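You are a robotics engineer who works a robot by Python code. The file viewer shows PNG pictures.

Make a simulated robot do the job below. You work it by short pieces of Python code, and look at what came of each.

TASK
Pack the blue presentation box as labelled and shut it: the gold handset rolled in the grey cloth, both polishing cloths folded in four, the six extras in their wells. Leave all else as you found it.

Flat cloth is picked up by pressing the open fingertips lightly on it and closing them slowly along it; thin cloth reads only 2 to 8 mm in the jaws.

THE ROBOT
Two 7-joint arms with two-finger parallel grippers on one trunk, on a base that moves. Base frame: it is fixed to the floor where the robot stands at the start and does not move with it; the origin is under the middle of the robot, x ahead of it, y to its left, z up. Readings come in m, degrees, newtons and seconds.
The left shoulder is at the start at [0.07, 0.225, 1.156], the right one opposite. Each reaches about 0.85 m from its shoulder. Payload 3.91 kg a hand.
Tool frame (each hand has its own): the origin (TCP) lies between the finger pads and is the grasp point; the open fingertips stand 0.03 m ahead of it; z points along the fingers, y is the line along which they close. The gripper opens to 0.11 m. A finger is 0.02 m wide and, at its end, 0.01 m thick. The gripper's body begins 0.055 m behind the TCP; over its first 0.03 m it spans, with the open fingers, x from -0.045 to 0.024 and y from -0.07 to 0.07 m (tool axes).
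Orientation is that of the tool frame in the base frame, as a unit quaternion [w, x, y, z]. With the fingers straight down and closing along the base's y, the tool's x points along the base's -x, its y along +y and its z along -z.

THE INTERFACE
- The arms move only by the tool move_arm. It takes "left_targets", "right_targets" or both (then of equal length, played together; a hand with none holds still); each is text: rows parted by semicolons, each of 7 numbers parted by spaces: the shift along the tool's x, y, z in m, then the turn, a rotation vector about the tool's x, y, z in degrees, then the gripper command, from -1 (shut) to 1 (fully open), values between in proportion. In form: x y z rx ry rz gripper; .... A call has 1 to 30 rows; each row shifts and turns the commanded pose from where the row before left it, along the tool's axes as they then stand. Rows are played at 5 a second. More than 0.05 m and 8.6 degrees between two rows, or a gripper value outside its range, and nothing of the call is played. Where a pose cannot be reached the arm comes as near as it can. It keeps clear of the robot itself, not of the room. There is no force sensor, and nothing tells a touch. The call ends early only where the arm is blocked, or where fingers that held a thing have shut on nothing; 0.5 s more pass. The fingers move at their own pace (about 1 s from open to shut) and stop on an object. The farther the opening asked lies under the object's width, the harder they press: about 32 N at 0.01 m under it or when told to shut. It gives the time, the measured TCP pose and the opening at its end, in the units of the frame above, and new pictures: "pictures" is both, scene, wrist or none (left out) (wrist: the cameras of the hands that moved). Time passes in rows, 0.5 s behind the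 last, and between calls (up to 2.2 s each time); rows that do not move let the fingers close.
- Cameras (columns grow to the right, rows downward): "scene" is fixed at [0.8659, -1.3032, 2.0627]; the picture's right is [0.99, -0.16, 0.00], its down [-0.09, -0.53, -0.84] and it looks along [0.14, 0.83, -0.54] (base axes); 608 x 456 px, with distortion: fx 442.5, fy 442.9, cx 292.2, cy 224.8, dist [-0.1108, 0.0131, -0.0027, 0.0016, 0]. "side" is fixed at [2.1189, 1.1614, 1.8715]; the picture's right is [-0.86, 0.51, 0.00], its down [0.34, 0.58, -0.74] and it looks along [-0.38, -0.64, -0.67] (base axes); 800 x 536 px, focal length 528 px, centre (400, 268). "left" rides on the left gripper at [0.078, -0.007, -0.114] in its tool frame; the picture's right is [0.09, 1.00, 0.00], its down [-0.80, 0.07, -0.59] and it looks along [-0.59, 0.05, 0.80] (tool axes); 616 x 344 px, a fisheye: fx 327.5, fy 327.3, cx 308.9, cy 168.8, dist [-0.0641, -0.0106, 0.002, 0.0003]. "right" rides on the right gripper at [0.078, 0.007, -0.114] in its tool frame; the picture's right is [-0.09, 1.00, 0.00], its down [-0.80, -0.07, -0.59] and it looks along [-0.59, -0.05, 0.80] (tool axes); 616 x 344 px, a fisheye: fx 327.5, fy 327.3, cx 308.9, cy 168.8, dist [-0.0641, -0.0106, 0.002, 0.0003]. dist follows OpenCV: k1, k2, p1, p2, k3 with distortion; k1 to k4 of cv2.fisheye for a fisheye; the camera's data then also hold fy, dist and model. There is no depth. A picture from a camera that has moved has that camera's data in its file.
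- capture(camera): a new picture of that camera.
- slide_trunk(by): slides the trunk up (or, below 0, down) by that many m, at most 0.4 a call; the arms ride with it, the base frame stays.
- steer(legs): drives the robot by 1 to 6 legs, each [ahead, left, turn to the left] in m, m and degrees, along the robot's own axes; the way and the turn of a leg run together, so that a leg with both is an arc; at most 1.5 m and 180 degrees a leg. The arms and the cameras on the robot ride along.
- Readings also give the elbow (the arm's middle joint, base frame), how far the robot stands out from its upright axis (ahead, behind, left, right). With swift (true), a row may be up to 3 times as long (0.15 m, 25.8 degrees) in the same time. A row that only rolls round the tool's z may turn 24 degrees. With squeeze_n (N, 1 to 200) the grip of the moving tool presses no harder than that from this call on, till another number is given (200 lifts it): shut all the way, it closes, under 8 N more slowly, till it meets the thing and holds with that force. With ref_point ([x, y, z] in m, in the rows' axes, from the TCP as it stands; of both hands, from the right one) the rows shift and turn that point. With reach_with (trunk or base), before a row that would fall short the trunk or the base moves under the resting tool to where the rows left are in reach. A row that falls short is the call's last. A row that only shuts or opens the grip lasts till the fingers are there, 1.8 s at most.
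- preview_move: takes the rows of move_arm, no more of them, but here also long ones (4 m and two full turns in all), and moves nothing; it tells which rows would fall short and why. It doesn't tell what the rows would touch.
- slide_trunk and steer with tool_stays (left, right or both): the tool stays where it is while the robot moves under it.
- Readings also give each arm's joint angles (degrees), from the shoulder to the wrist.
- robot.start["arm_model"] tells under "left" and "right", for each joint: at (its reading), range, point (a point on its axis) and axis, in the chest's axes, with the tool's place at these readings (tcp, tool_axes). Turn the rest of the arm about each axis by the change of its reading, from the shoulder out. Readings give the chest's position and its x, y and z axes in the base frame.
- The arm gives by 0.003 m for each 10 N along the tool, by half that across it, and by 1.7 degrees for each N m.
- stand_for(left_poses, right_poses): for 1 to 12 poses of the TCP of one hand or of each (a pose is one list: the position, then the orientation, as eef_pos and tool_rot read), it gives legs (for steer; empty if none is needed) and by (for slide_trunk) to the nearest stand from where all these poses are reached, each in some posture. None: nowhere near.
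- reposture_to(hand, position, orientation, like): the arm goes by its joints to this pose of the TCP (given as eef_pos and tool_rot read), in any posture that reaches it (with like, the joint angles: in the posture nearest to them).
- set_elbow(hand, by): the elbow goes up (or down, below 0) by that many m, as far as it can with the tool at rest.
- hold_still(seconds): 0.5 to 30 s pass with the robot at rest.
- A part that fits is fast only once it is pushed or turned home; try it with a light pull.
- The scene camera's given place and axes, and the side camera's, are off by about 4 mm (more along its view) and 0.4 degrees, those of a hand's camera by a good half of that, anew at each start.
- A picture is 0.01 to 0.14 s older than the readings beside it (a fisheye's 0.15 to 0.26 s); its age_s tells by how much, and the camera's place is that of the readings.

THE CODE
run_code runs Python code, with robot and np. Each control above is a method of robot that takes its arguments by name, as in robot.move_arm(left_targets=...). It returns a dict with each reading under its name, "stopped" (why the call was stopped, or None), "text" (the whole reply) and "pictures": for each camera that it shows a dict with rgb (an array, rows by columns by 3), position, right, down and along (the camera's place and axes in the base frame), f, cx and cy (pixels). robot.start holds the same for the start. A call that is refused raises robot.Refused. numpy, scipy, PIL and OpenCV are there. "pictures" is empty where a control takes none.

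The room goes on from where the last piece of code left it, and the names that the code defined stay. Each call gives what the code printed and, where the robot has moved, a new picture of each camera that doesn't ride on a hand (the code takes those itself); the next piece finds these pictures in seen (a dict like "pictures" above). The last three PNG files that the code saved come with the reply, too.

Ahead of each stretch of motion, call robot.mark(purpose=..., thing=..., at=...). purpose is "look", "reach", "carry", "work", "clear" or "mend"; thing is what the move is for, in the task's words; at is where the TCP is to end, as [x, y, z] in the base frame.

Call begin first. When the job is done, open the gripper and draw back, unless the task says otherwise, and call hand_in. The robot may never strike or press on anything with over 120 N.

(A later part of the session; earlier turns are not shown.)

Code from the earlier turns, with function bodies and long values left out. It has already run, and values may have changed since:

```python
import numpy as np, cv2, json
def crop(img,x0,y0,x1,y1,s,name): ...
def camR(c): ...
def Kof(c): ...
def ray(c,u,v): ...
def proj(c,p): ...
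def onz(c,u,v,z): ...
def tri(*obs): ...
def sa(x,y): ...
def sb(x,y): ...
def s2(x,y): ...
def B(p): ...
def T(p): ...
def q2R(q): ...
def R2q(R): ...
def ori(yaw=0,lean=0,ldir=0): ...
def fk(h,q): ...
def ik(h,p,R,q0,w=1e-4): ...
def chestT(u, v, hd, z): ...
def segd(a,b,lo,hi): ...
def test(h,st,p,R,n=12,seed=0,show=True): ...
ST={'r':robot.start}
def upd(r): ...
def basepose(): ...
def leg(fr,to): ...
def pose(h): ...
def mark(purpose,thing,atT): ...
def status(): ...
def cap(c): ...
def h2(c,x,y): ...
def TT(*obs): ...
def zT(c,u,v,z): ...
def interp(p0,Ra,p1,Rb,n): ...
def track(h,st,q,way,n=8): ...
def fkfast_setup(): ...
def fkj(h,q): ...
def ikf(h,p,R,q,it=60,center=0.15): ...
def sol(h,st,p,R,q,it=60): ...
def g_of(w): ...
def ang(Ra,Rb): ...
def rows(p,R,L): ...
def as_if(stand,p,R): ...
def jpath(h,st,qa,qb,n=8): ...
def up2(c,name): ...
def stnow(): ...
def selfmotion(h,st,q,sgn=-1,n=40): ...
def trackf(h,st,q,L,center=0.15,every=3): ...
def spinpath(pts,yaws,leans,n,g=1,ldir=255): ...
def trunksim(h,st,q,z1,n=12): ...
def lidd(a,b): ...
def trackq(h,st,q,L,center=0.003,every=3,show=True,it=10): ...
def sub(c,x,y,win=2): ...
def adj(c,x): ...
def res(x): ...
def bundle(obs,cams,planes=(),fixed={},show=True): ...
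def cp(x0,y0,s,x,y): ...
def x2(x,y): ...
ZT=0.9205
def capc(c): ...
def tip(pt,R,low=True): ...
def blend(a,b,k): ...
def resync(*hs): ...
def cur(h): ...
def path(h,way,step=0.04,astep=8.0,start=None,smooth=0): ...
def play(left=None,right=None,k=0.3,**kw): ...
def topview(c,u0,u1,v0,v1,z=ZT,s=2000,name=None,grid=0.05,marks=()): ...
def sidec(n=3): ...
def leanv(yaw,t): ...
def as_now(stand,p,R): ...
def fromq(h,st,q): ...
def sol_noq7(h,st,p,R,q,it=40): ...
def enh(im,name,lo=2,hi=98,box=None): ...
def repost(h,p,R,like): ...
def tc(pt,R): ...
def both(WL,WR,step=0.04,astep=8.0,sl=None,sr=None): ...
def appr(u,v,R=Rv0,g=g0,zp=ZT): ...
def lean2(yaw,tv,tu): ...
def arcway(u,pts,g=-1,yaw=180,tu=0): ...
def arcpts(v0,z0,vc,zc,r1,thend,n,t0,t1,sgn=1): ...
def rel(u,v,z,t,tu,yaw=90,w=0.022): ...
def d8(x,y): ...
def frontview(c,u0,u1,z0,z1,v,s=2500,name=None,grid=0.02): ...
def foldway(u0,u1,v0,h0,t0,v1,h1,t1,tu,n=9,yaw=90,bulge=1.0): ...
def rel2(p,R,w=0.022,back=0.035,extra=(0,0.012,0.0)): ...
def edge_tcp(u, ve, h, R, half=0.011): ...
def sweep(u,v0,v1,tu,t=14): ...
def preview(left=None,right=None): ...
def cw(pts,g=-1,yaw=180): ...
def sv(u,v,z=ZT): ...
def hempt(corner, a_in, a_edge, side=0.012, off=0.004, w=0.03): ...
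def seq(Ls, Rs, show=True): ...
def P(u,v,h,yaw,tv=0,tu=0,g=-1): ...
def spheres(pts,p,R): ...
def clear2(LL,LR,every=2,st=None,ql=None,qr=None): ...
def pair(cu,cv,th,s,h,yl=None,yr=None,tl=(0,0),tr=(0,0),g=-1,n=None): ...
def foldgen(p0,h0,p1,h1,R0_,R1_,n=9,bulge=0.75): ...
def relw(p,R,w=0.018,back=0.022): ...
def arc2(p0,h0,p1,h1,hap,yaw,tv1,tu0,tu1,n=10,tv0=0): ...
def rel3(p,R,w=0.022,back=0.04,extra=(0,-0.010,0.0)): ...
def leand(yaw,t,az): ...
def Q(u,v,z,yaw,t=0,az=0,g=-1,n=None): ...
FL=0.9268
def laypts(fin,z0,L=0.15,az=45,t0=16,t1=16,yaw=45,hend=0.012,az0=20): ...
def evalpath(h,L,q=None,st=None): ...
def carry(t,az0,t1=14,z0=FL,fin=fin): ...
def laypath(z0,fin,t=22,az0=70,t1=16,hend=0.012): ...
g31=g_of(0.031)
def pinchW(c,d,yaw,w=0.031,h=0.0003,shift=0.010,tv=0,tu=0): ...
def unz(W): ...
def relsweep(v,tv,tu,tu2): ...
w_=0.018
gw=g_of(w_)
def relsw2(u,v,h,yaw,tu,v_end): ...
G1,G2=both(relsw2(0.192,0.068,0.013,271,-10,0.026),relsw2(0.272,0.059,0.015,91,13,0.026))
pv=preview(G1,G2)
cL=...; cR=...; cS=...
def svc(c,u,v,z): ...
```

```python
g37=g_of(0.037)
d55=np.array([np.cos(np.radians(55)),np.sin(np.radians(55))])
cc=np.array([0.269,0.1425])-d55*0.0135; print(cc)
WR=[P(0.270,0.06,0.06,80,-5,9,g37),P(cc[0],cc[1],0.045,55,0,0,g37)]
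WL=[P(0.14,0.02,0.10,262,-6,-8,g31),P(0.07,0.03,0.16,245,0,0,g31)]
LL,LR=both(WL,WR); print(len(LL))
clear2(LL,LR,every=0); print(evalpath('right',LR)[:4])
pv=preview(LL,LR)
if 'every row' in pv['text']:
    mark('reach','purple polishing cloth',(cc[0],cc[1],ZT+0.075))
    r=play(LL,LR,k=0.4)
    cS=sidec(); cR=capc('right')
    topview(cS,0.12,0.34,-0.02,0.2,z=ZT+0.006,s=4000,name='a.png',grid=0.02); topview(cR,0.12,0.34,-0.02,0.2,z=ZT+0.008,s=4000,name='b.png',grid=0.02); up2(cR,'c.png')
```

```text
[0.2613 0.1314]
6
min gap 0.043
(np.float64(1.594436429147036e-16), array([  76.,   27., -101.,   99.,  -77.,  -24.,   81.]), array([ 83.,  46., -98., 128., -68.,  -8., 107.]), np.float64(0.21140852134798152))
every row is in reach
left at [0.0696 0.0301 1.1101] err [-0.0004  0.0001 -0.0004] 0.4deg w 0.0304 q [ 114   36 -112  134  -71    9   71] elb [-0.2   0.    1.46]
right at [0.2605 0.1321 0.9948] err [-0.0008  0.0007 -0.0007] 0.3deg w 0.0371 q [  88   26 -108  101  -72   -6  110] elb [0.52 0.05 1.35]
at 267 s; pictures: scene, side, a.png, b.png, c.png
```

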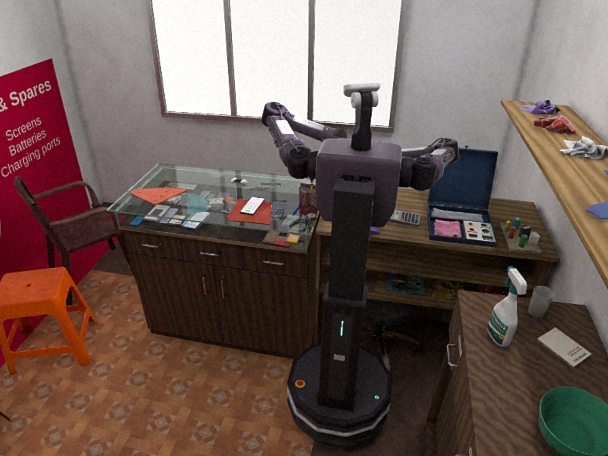

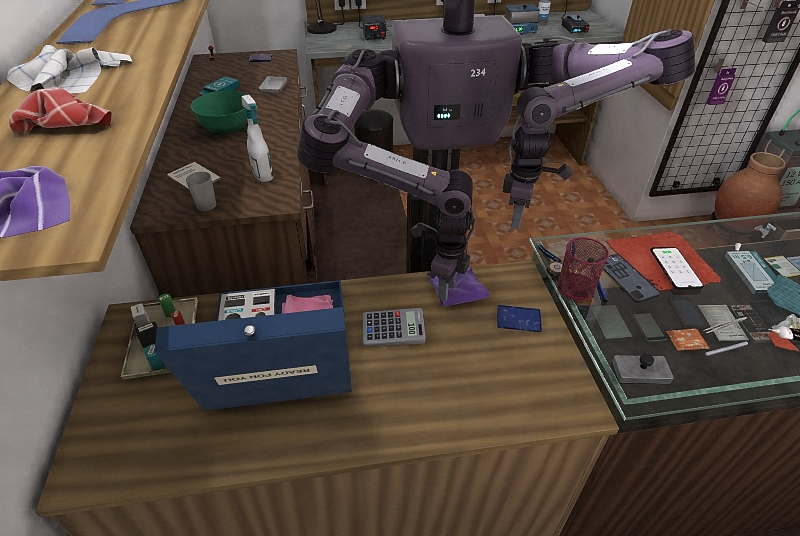

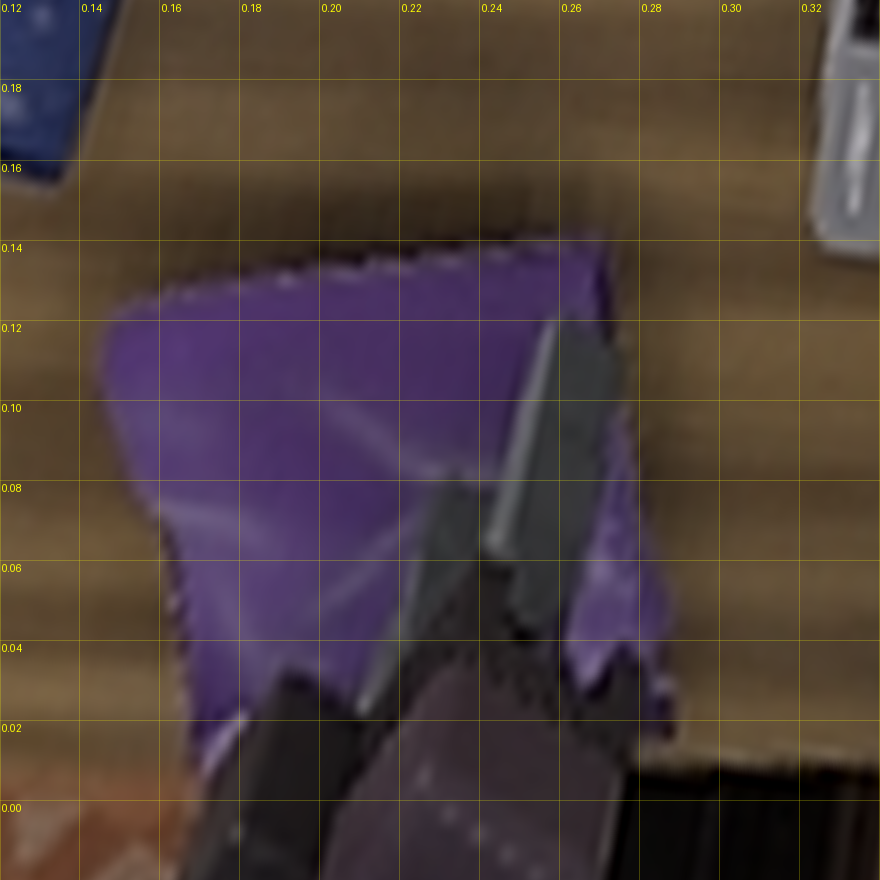

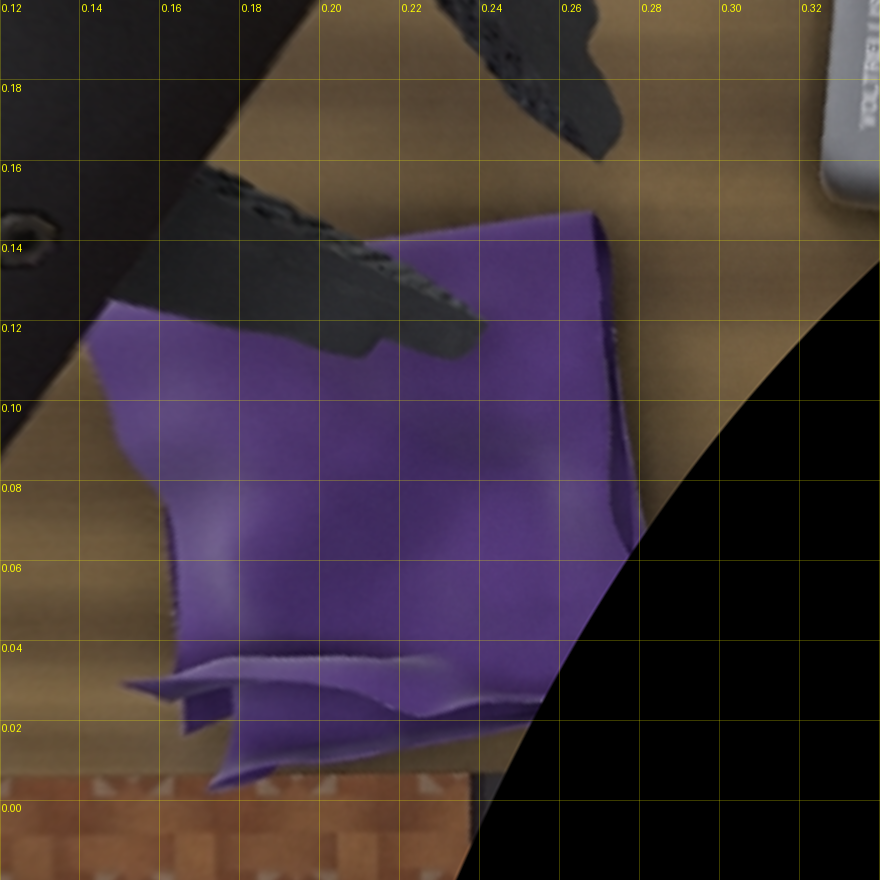

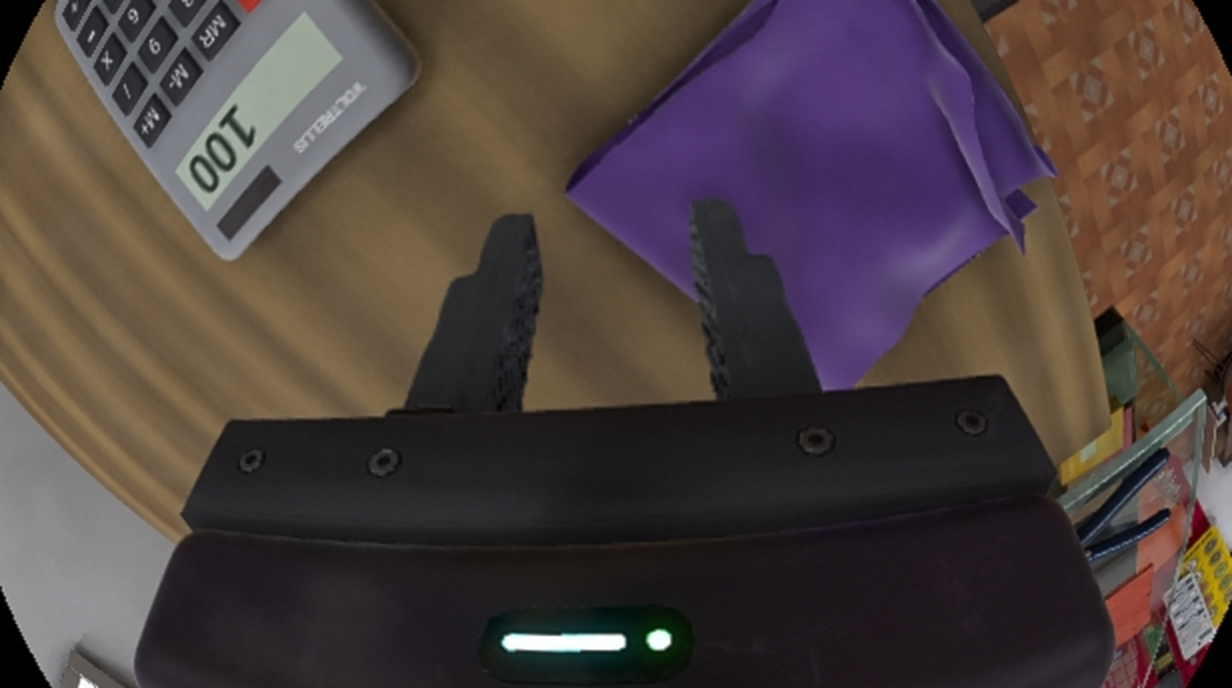

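```python
cc=np.array([0.270,0.1455])-d55*0.0135
WR=pinchW(cc,-d55,55,w=0.037,h=0.0012,shift=0.011); WR[0]=P(cc[0],cc[1],0.018,55,0,0,g37)+(2,)
LR=path('right',WR)
pv=preview(None,LR)
if 'every row' in pv['text']:
    mark('reach','purple polishing cloth',(cc[0],cc[1],ZT+0.031))
    r=play(None,LR,k=0)
    cS=sidec(); cR=capc('right')
    crop(cS['rgb'],410,235,530,345,8,'a.png'); up2(cR,'c.png')
```

```text
every row is in reach
right at [0.2561 0.1262 0.9531] err [0.0008 0.0016 0.0011] 0.3deg w 0.0023 q [  83   24 -110   98  -68  -10  108] elb [0.51 0.05 1.32]
at 270 s; pictures: scene, side, a.png, c.png
```

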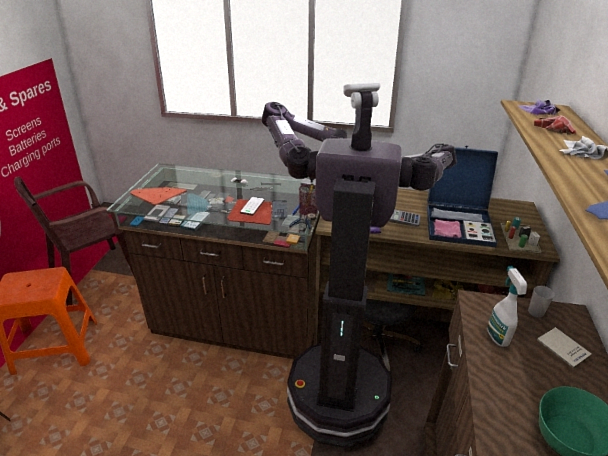

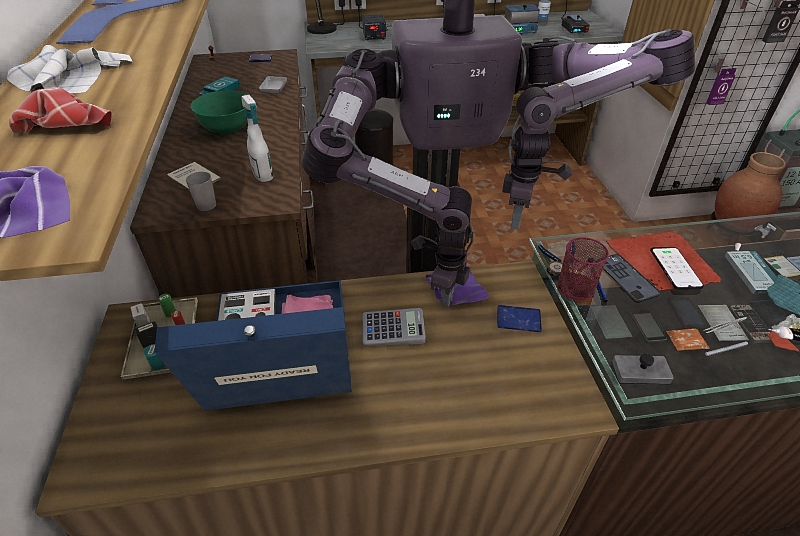

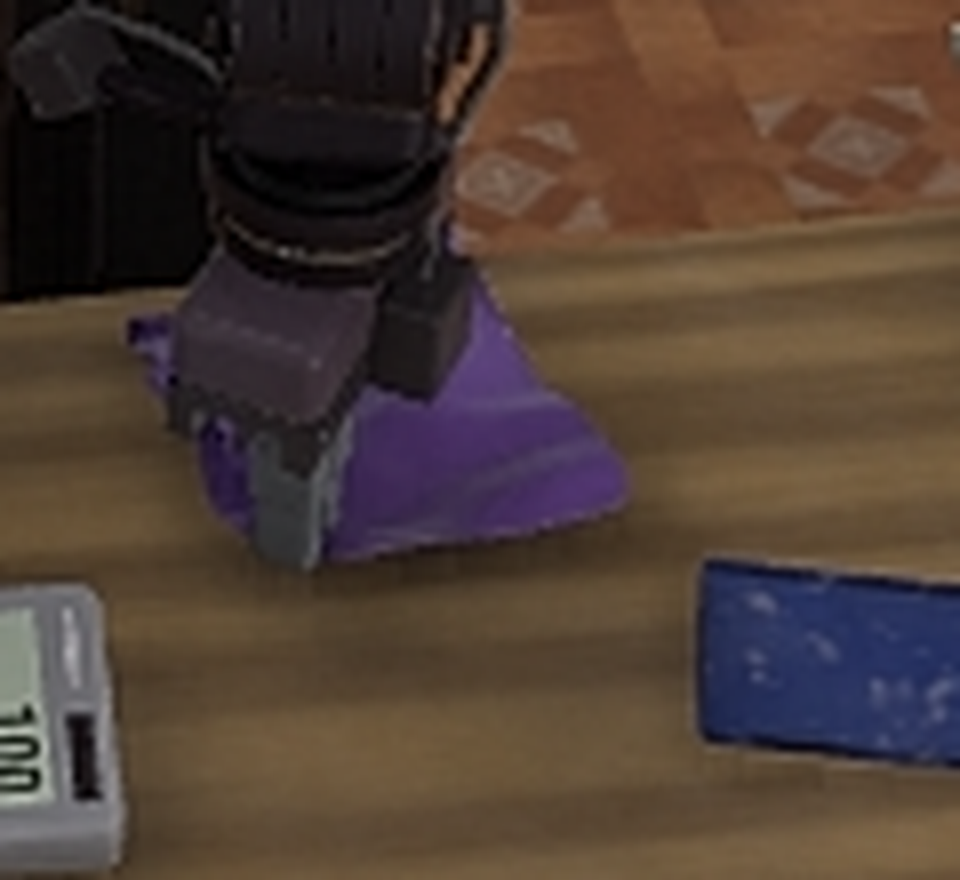

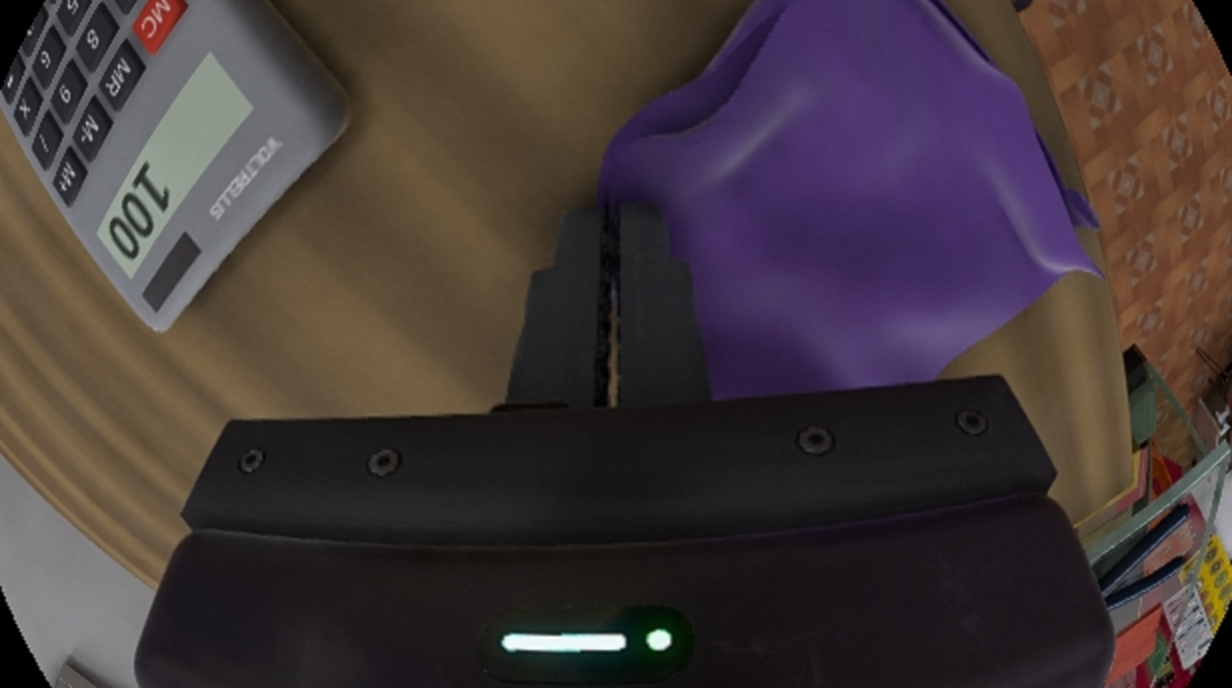

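```python
LR=path('right',[P(0.255,0.124,0.02,55)+(1,),Q(0.252,0.114,ZT+0.075,53,3,70,-1,3)])
mark('carry','purple polishing cloth',(0.252,0.114,ZT+0.105))
r=play(None,LR,k=0.2)
cS=sidec(); cR=capc('right'); cL=capc('left')
crop(cS['rgb'],410,215,530,325,8,'a.png'); up2(cR,'c.png'); up2(cL,'b.png')
```

```text
right at [0.2527 0.1157 1.0251] err [ 0.0001  0.0002 -0.0004] 0.2deg w 0.0023 q [  94   25 -110  105  -71    2  116] elb [0.52 0.05 1.38]
at 271 s; pictures: scene, side, a.png, c.png, b.png
```

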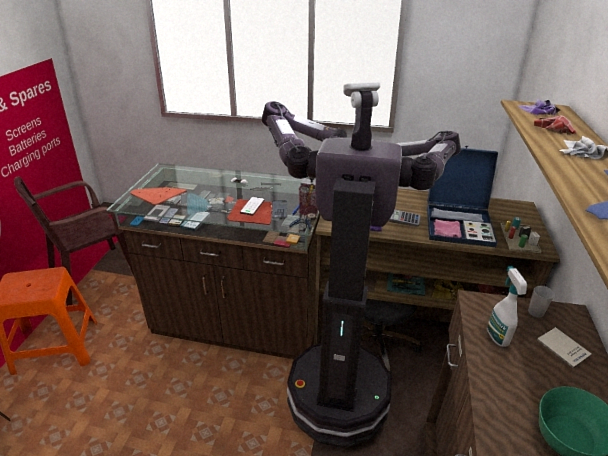

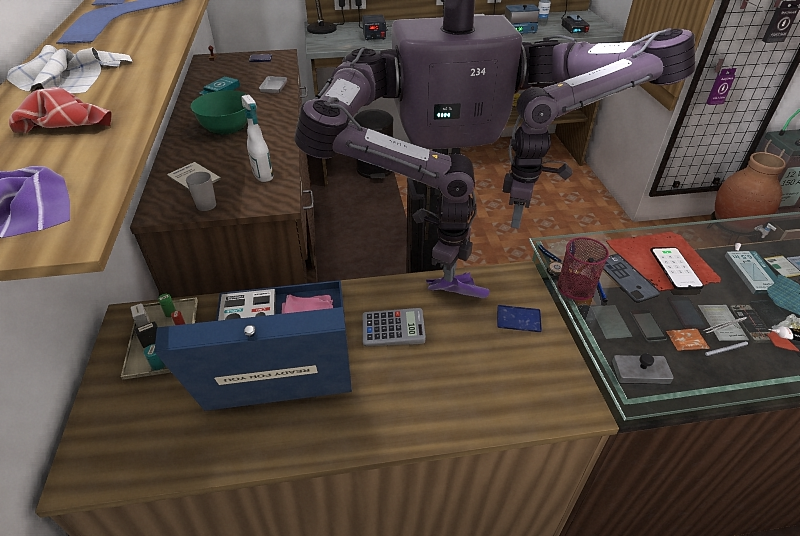

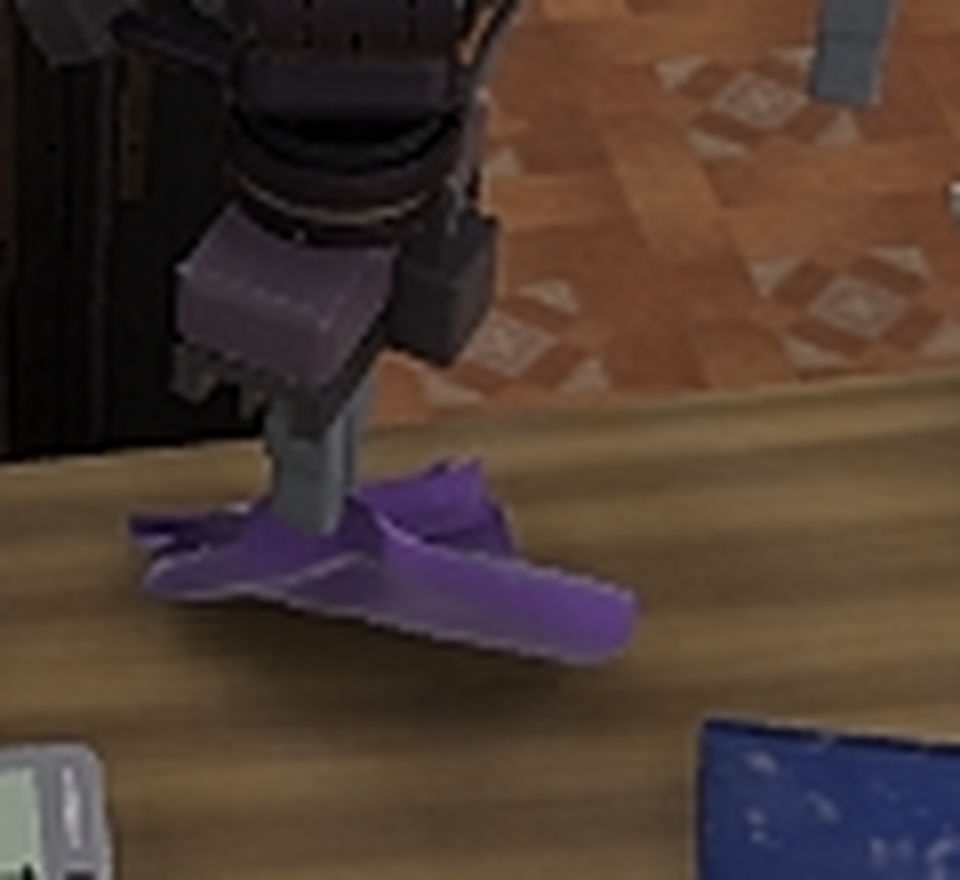

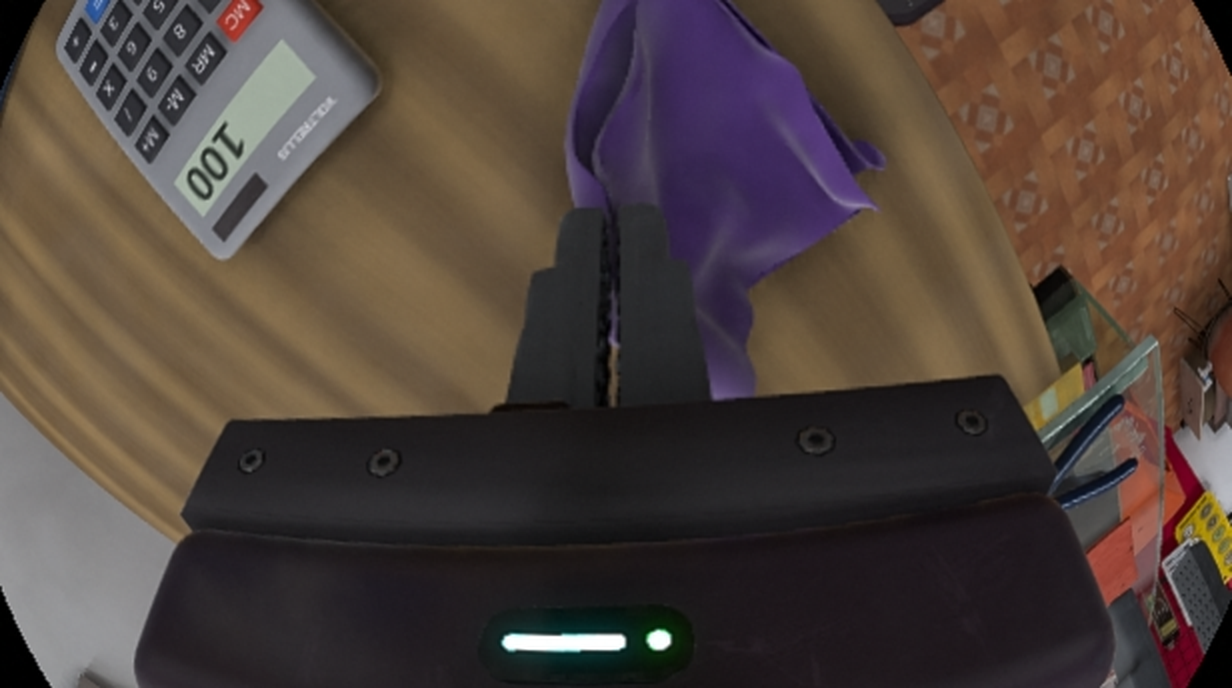

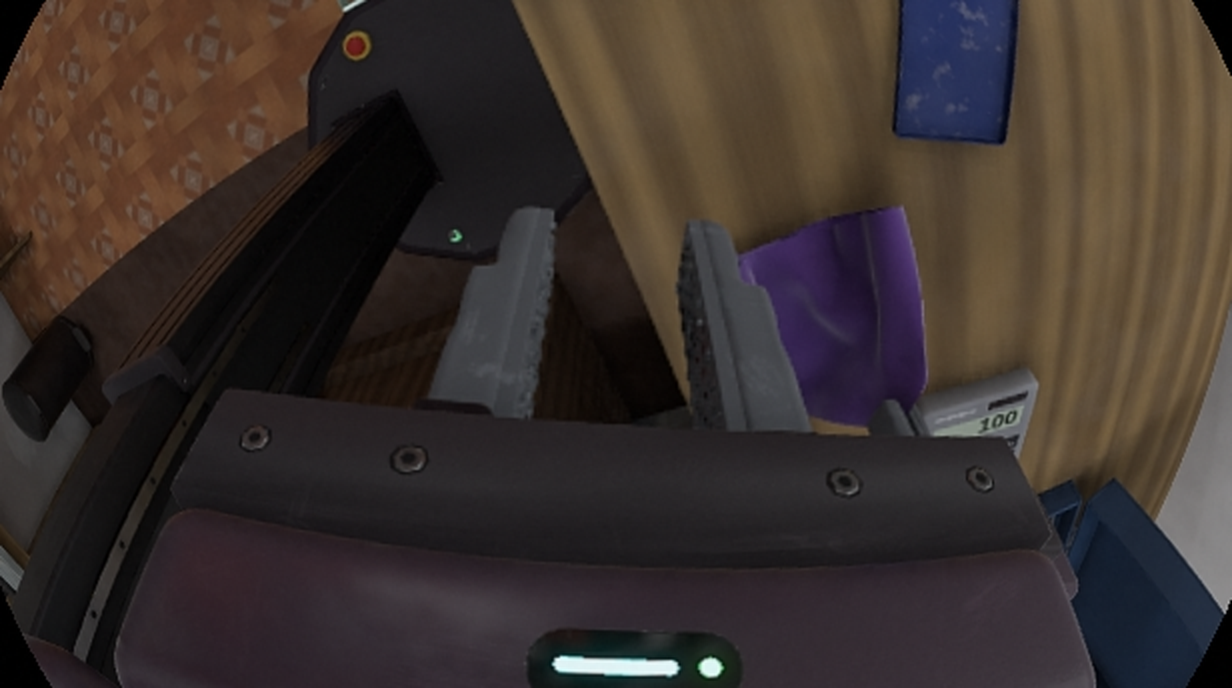

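```python
WR=[Q(0.268,0.100,1.058,49,7,70),Q(0.32,0.088,1.096,46,12,70),Q(0.39,0.075,1.106,45,20,70),Q(0.455,0.062,1.108,45,22,70)]
LR=path('right',WR); print(len(LR))
LP=path('right',laypath(FL+0.012,np.array((0.641,0.163))),start=LR[-1])
print(evalpath('right',LR+LP)[:4])
pv=preview(None,LR+LP)
if 'every row' in pv['text']:
    mark('carry','purple polishing cloth',(0.458,0.072,1.136))
    r=play(None,LR,k=0.3)
    cS=sidec(); cR=capc('right'); cSc=capc('scene')
    crop(cS['rgb'],280,180,440,340,6,'a.png'); up2(cR,'c.png'); crop(cSc['rgb'],380,150,510,260,7,'b.png')
```

```text
8
(np.float64(0.0017205295874437765), array([  93.,   28., -137.,   61.,  -84.,    7.,   52.]), array([ 125.,   63., -107.,  113.,  -69.,   33.,  120.]), np.float64(0.11513529210151952))
every row is in reach
right at [0.4589 0.0725 1.1357] err [ 0.     -0.     -0.0001] 0.2deg w 0.0023 q [ 128   56 -134  113  -80   35   93] elb [ 0.65 -0.08  1.47]
at 274 s; pictures: scene, side, a.png, c.png, b.png
```

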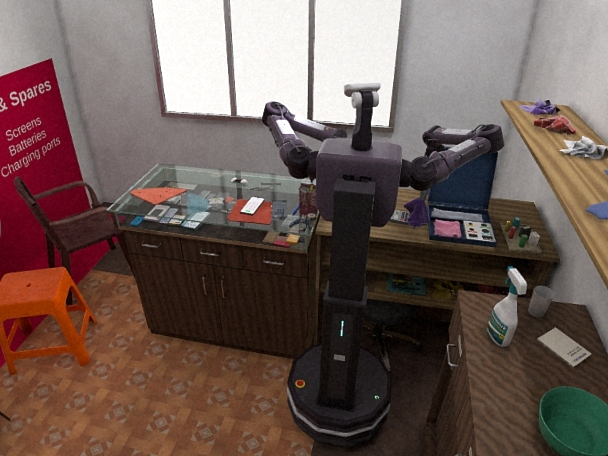

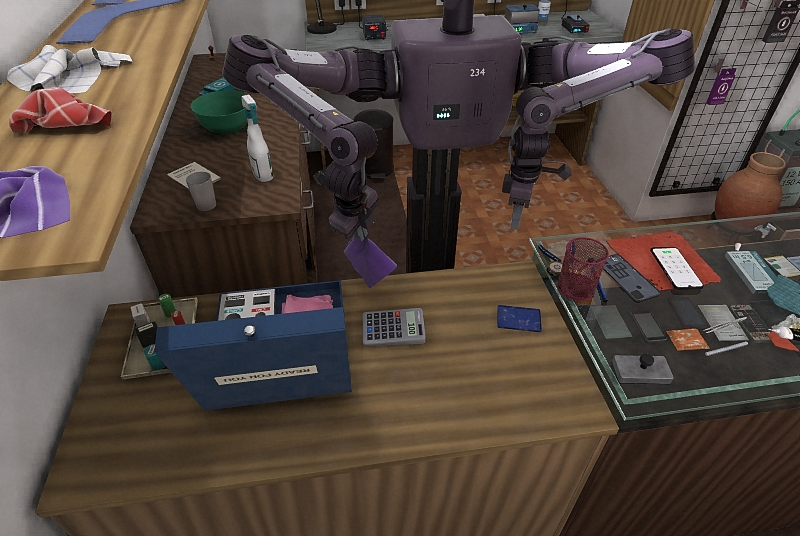

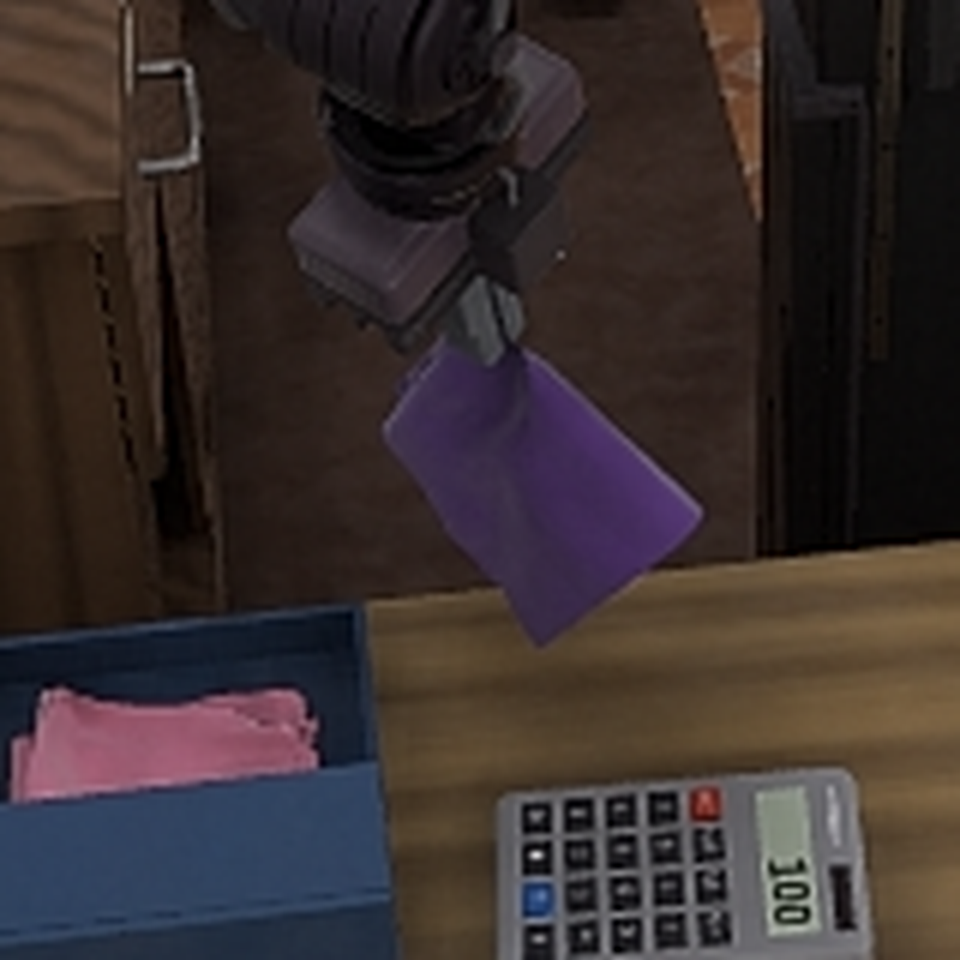

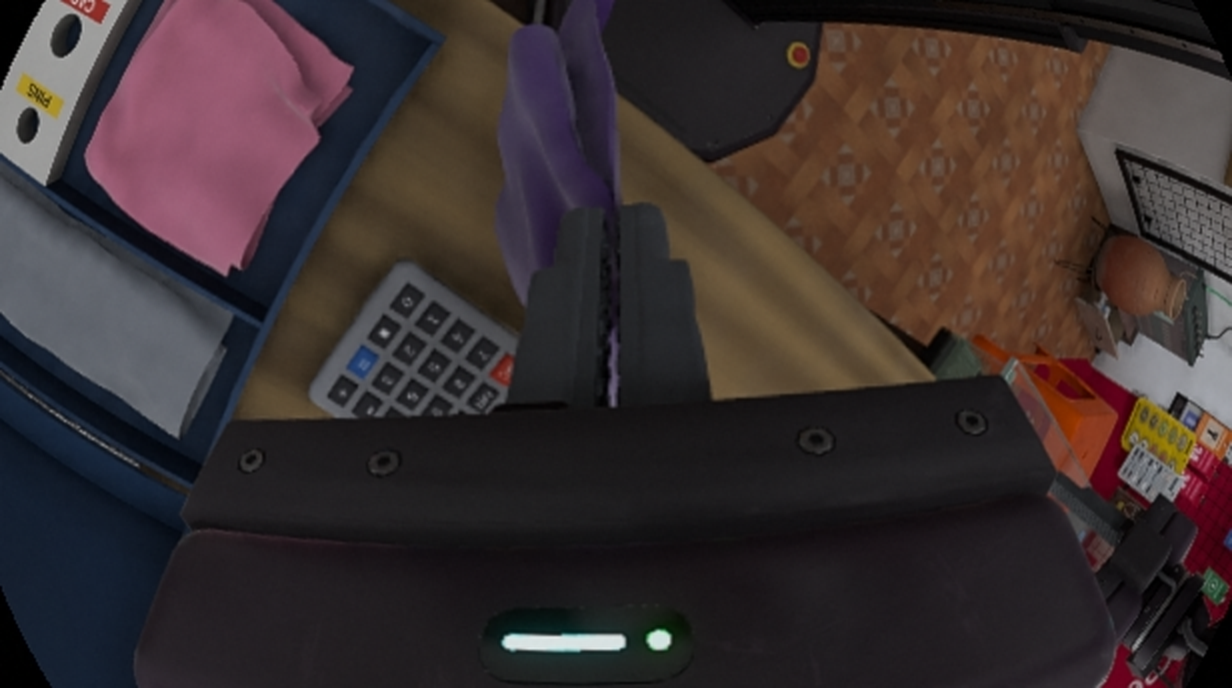

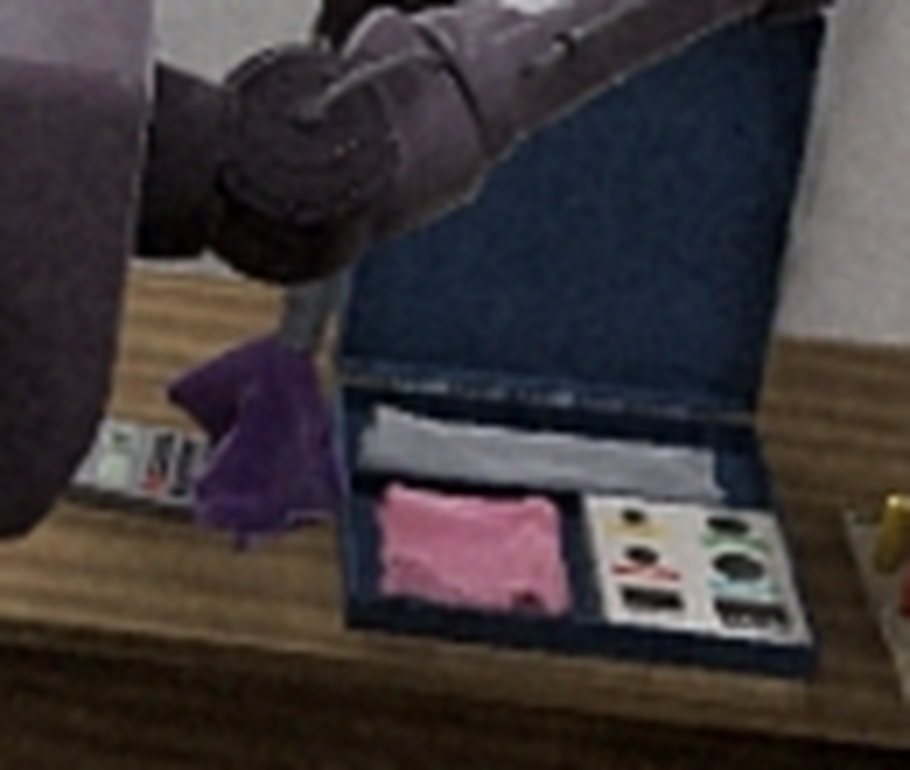

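```python
S_=lambda x,y:(cS,*cp(280,180,6,x,y)); C_=lambda x,y:(cSc,*cp(380,150,7,x,y))
print('bottom',TT(S_(541,647),C_(243,546)))
print('left',TT(S_(703,513),C_(168,392)))
print('right',TT(S_(385,430),C_(345,505)), TT(S_(385,430),h2(cR,530,28)))
for w in LP: print((w[0]+w[1][:,2]*0.03).round(3))
topview(cR,0.48,0.72,0.0,0.24,z=FL+0.012,s=3500,name='a.png',grid=0.02)
```

```text
bottom (array([0.4498, 0.0681, 0.9447]), [0.0064, 0.0064])
left (array([0.3862, 0.0983, 1.0385]), [0.0074, 0.0074])
right (array([0.5042, 0.0087, 1.0206]), [0.0047, 0.0047]) (array([0.4969, 0.0226, 1.0322]), [0.0027, 0.0027])
[0.488 0.054 1.099]
[0.518 0.054 1.082]
[0.542 0.064 1.067]
[0.561 0.083 1.051]
[0.58  0.102 1.033]
[0.6   0.122 1.012]
[0.618 0.14  0.989]
[0.632 0.154 0.967]
[0.641 0.163 0.951]
at 274 s; pictures: a.png
```

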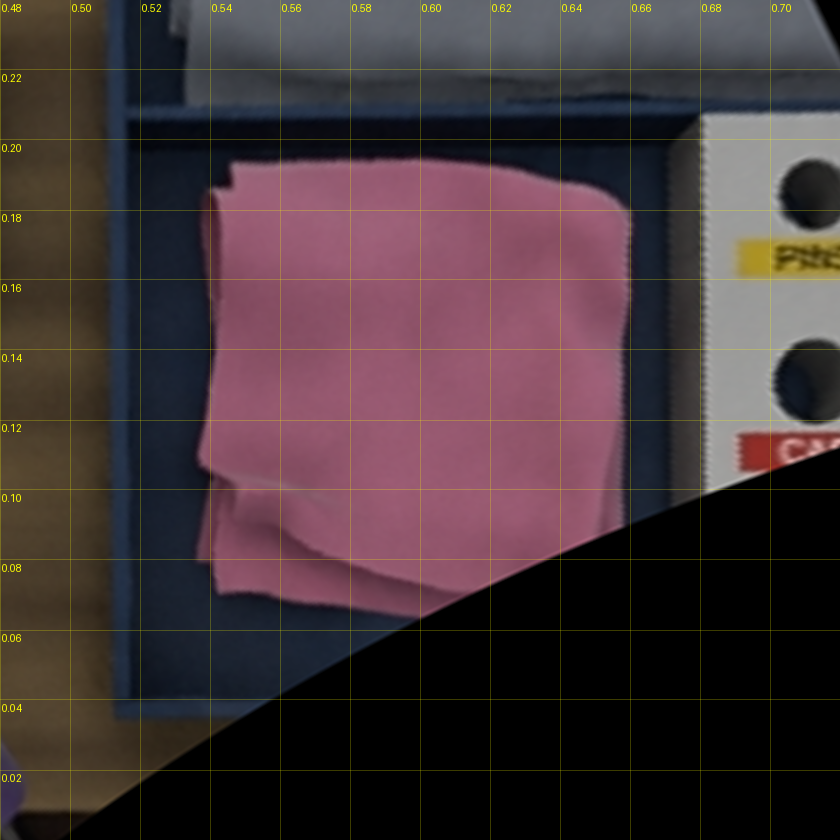

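```python
def layp2(tt):
    pts=[(0.49,0.059,1.108,tt[0],70),(0.524,0.058,1.104,tt[1],70),(0.546,0.068,1.082,tt[2],70),(0.563,0.085,1.060,22,67),(0.582,0.104,1.039,20,63),(0.601,0.123,1.016,18.5,58),(0.619,0.141,0.992,17,52),(0.633,0.155,0.969,16,47),(0.642,0.164,0.953,16,45)]
    return [Q(u,v,z,45,t,az,-1,1) for u,v,z,t,az in pts]
for tt in [(22,22,22),(24,26,24),(25,28,26)]:
    LP=path('right',layp2(tt)); o=trackq('right',stnow(),ST['r']['right_joint angles'],LP,center=0.04,it=14,show=False)
    print(tt,evalpath('right',LP)[:4]); print([x[2][3].round(2).tolist() for x in o[:5]])
    pv=preview(None,LP)
```

```text
(22, 22, 22) (np.float64(0.0018471577618474973), array([  95.,   54., -143.,   61.,  -84.,   29.,   53.]), array([ 133.,   61., -130.,  109.,  -69.,   34.,   85.]), np.float64(0.12183162762774531))
[[0.66, -0.09, 1.46], [0.66, -0.1, 1.46], [0.67, -0.09, 1.45], [0.66, -0.08, 1.44], [0.66, -0.07, 1.43]]
every row is in reach
(24, 26, 24) (np.float64(0.0013323485769885866), array([  95.,   54., -144.,   61.,  -84.,   30.,   53.]), array([ 131.,   59., -131.,  107.,  -68.,   38.,   84.]), np.float64(0.12566879931800534))
[[0.65, -0.08, 1.46], [0.65, -0.08, 1.47], [0.66, -0.08, 1.46], [0.66, -0.08, 1.44], [0.66, -0.07, 1.43]]
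every row is in reach
(25, 28, 26) (np.float64(0.0011006158414137905), array([  95.,   54., -146.,   61.,  -84.,   30.,   53.]), array([ 130.,   59., -131.,  106.,  -68.,   41.,   83.]), np.float64(0.12608561688123843))
[[0.65, -0.08, 1.46], [0.65, -0.08, 1.47], [0.65, -0.08, 1.46], [0.66, -0.08, 1.44], [0.66, -0.07, 1.43]]
every row is in reach
at 275 s; pictures: scene, side
```

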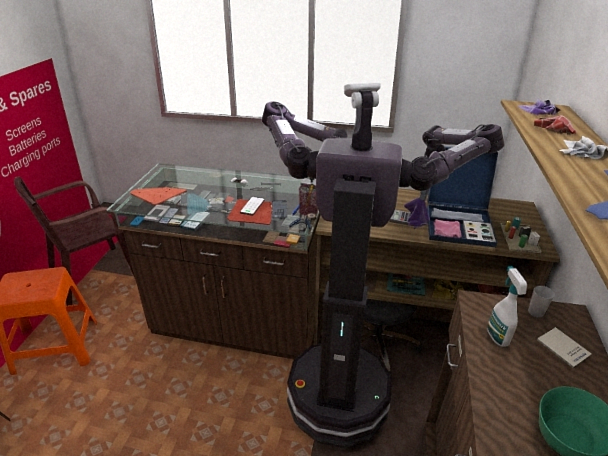

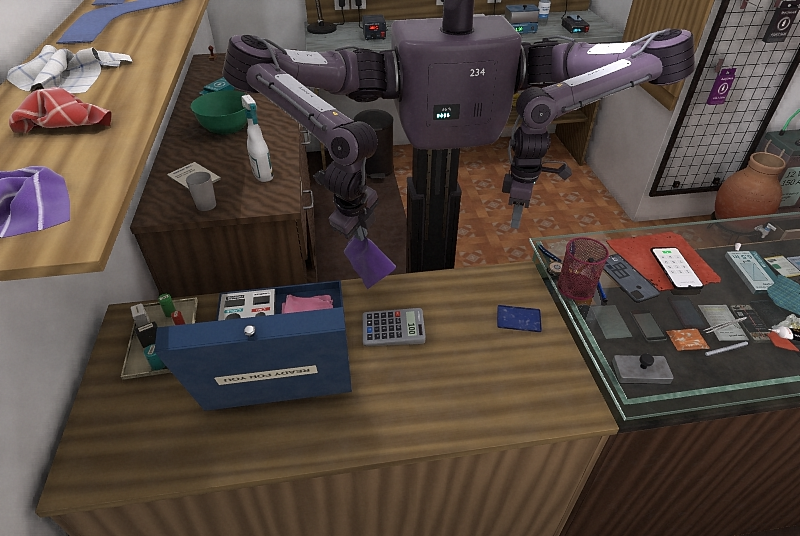

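```python
Wp=layp2((23,24,23))
LP=path('right',Wp[:6])
mark('carry','purple polishing cloth',(0.648,0.17,0.982))
r=play(None,LP,k=0.3)
cS=sidec(); cR=capc('right'); cSc=capc('scene')
crop(cS['rgb'],230,230,370,350,6,'a.png'); up2(cR,'c.png'); crop(cSc['rgb'],400,170,510,260,8,'b.png')
```

```text
right at [0.6068 0.1307 1.0441] err [ 0.0007 -0.0004 -0.0003] 0.3deg w 0.0023 q [ 116   59 -142   84  -74   30   63] elb [ 0.66 -0.07  1.42]
at 276 s; pictures: scene, side, a.png, c.png, b.png
```

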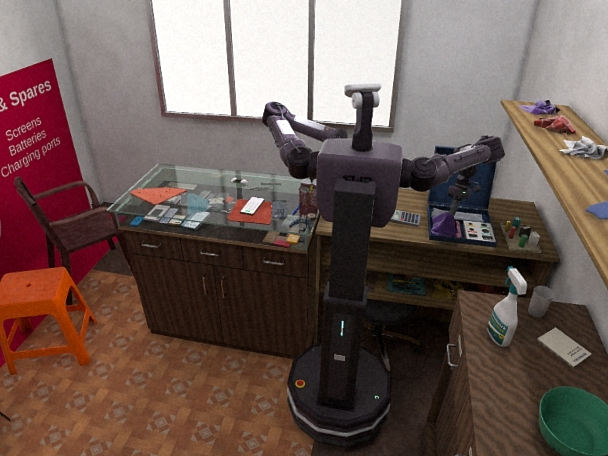

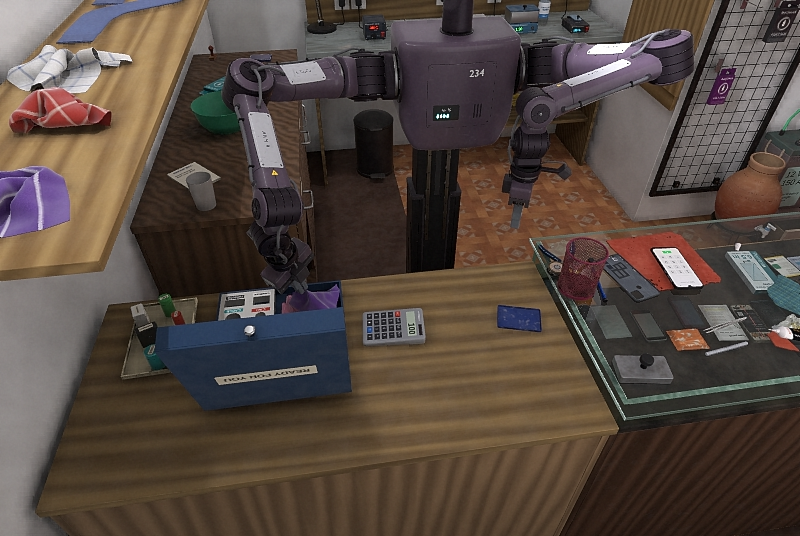

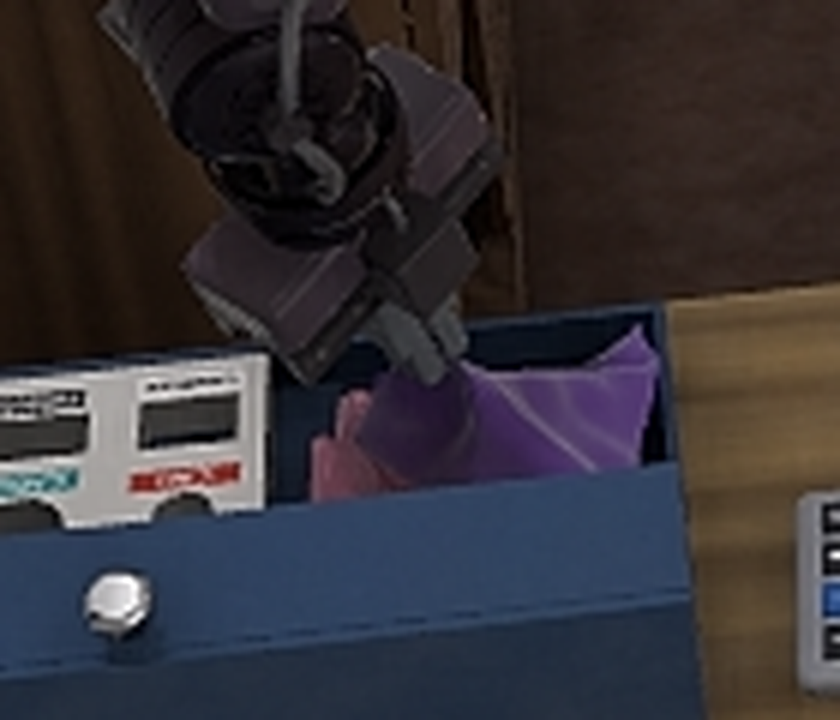

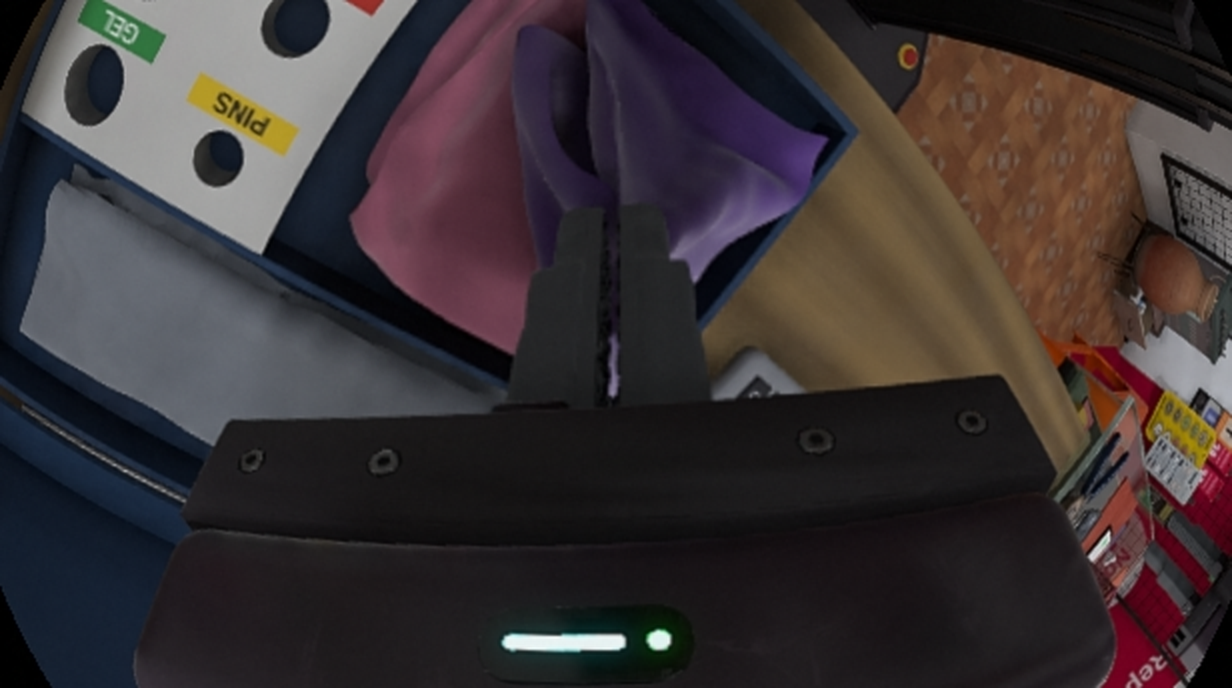

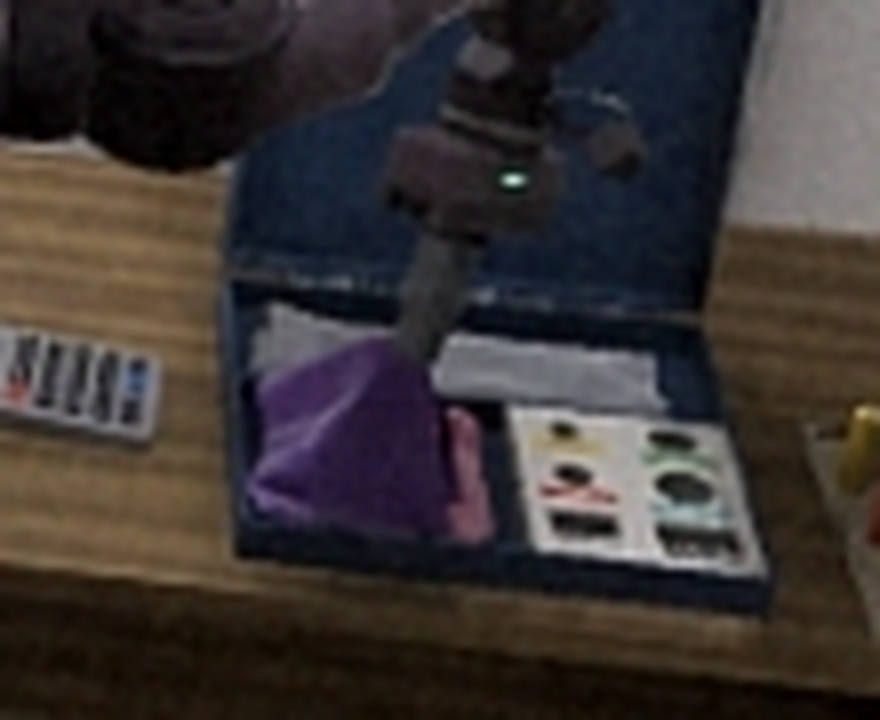

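```python
LP=path('right',[Q(0.620,0.142,0.992,45,17,52,-1,1),Q(0.636,0.158,0.969,45,16,47,-1,1),Q(0.647,0.168,0.953,45,16,45,-1,2)])
r=play(None,LP,k=0.2)
cS=sidec(); cR=capc('right'); cSc=capc('scene')
crop(cS['rgb'],230,230,370,350,6,'a.png'); up2(cR,'c.png'); crop(cSc['rgb'],400,170,510,260,8,'b.png')
```

```text
right at [0.6535 0.1737 0.9817] err [ 0.0007 -0.0001 -0.0001] 0.1deg w 0.0023 q [  96   55 -131   62  -69   32   52] elb [ 0.65 -0.04  1.37]
at 278 s; pictures: scene, side, a.png, c.png, b.png
```

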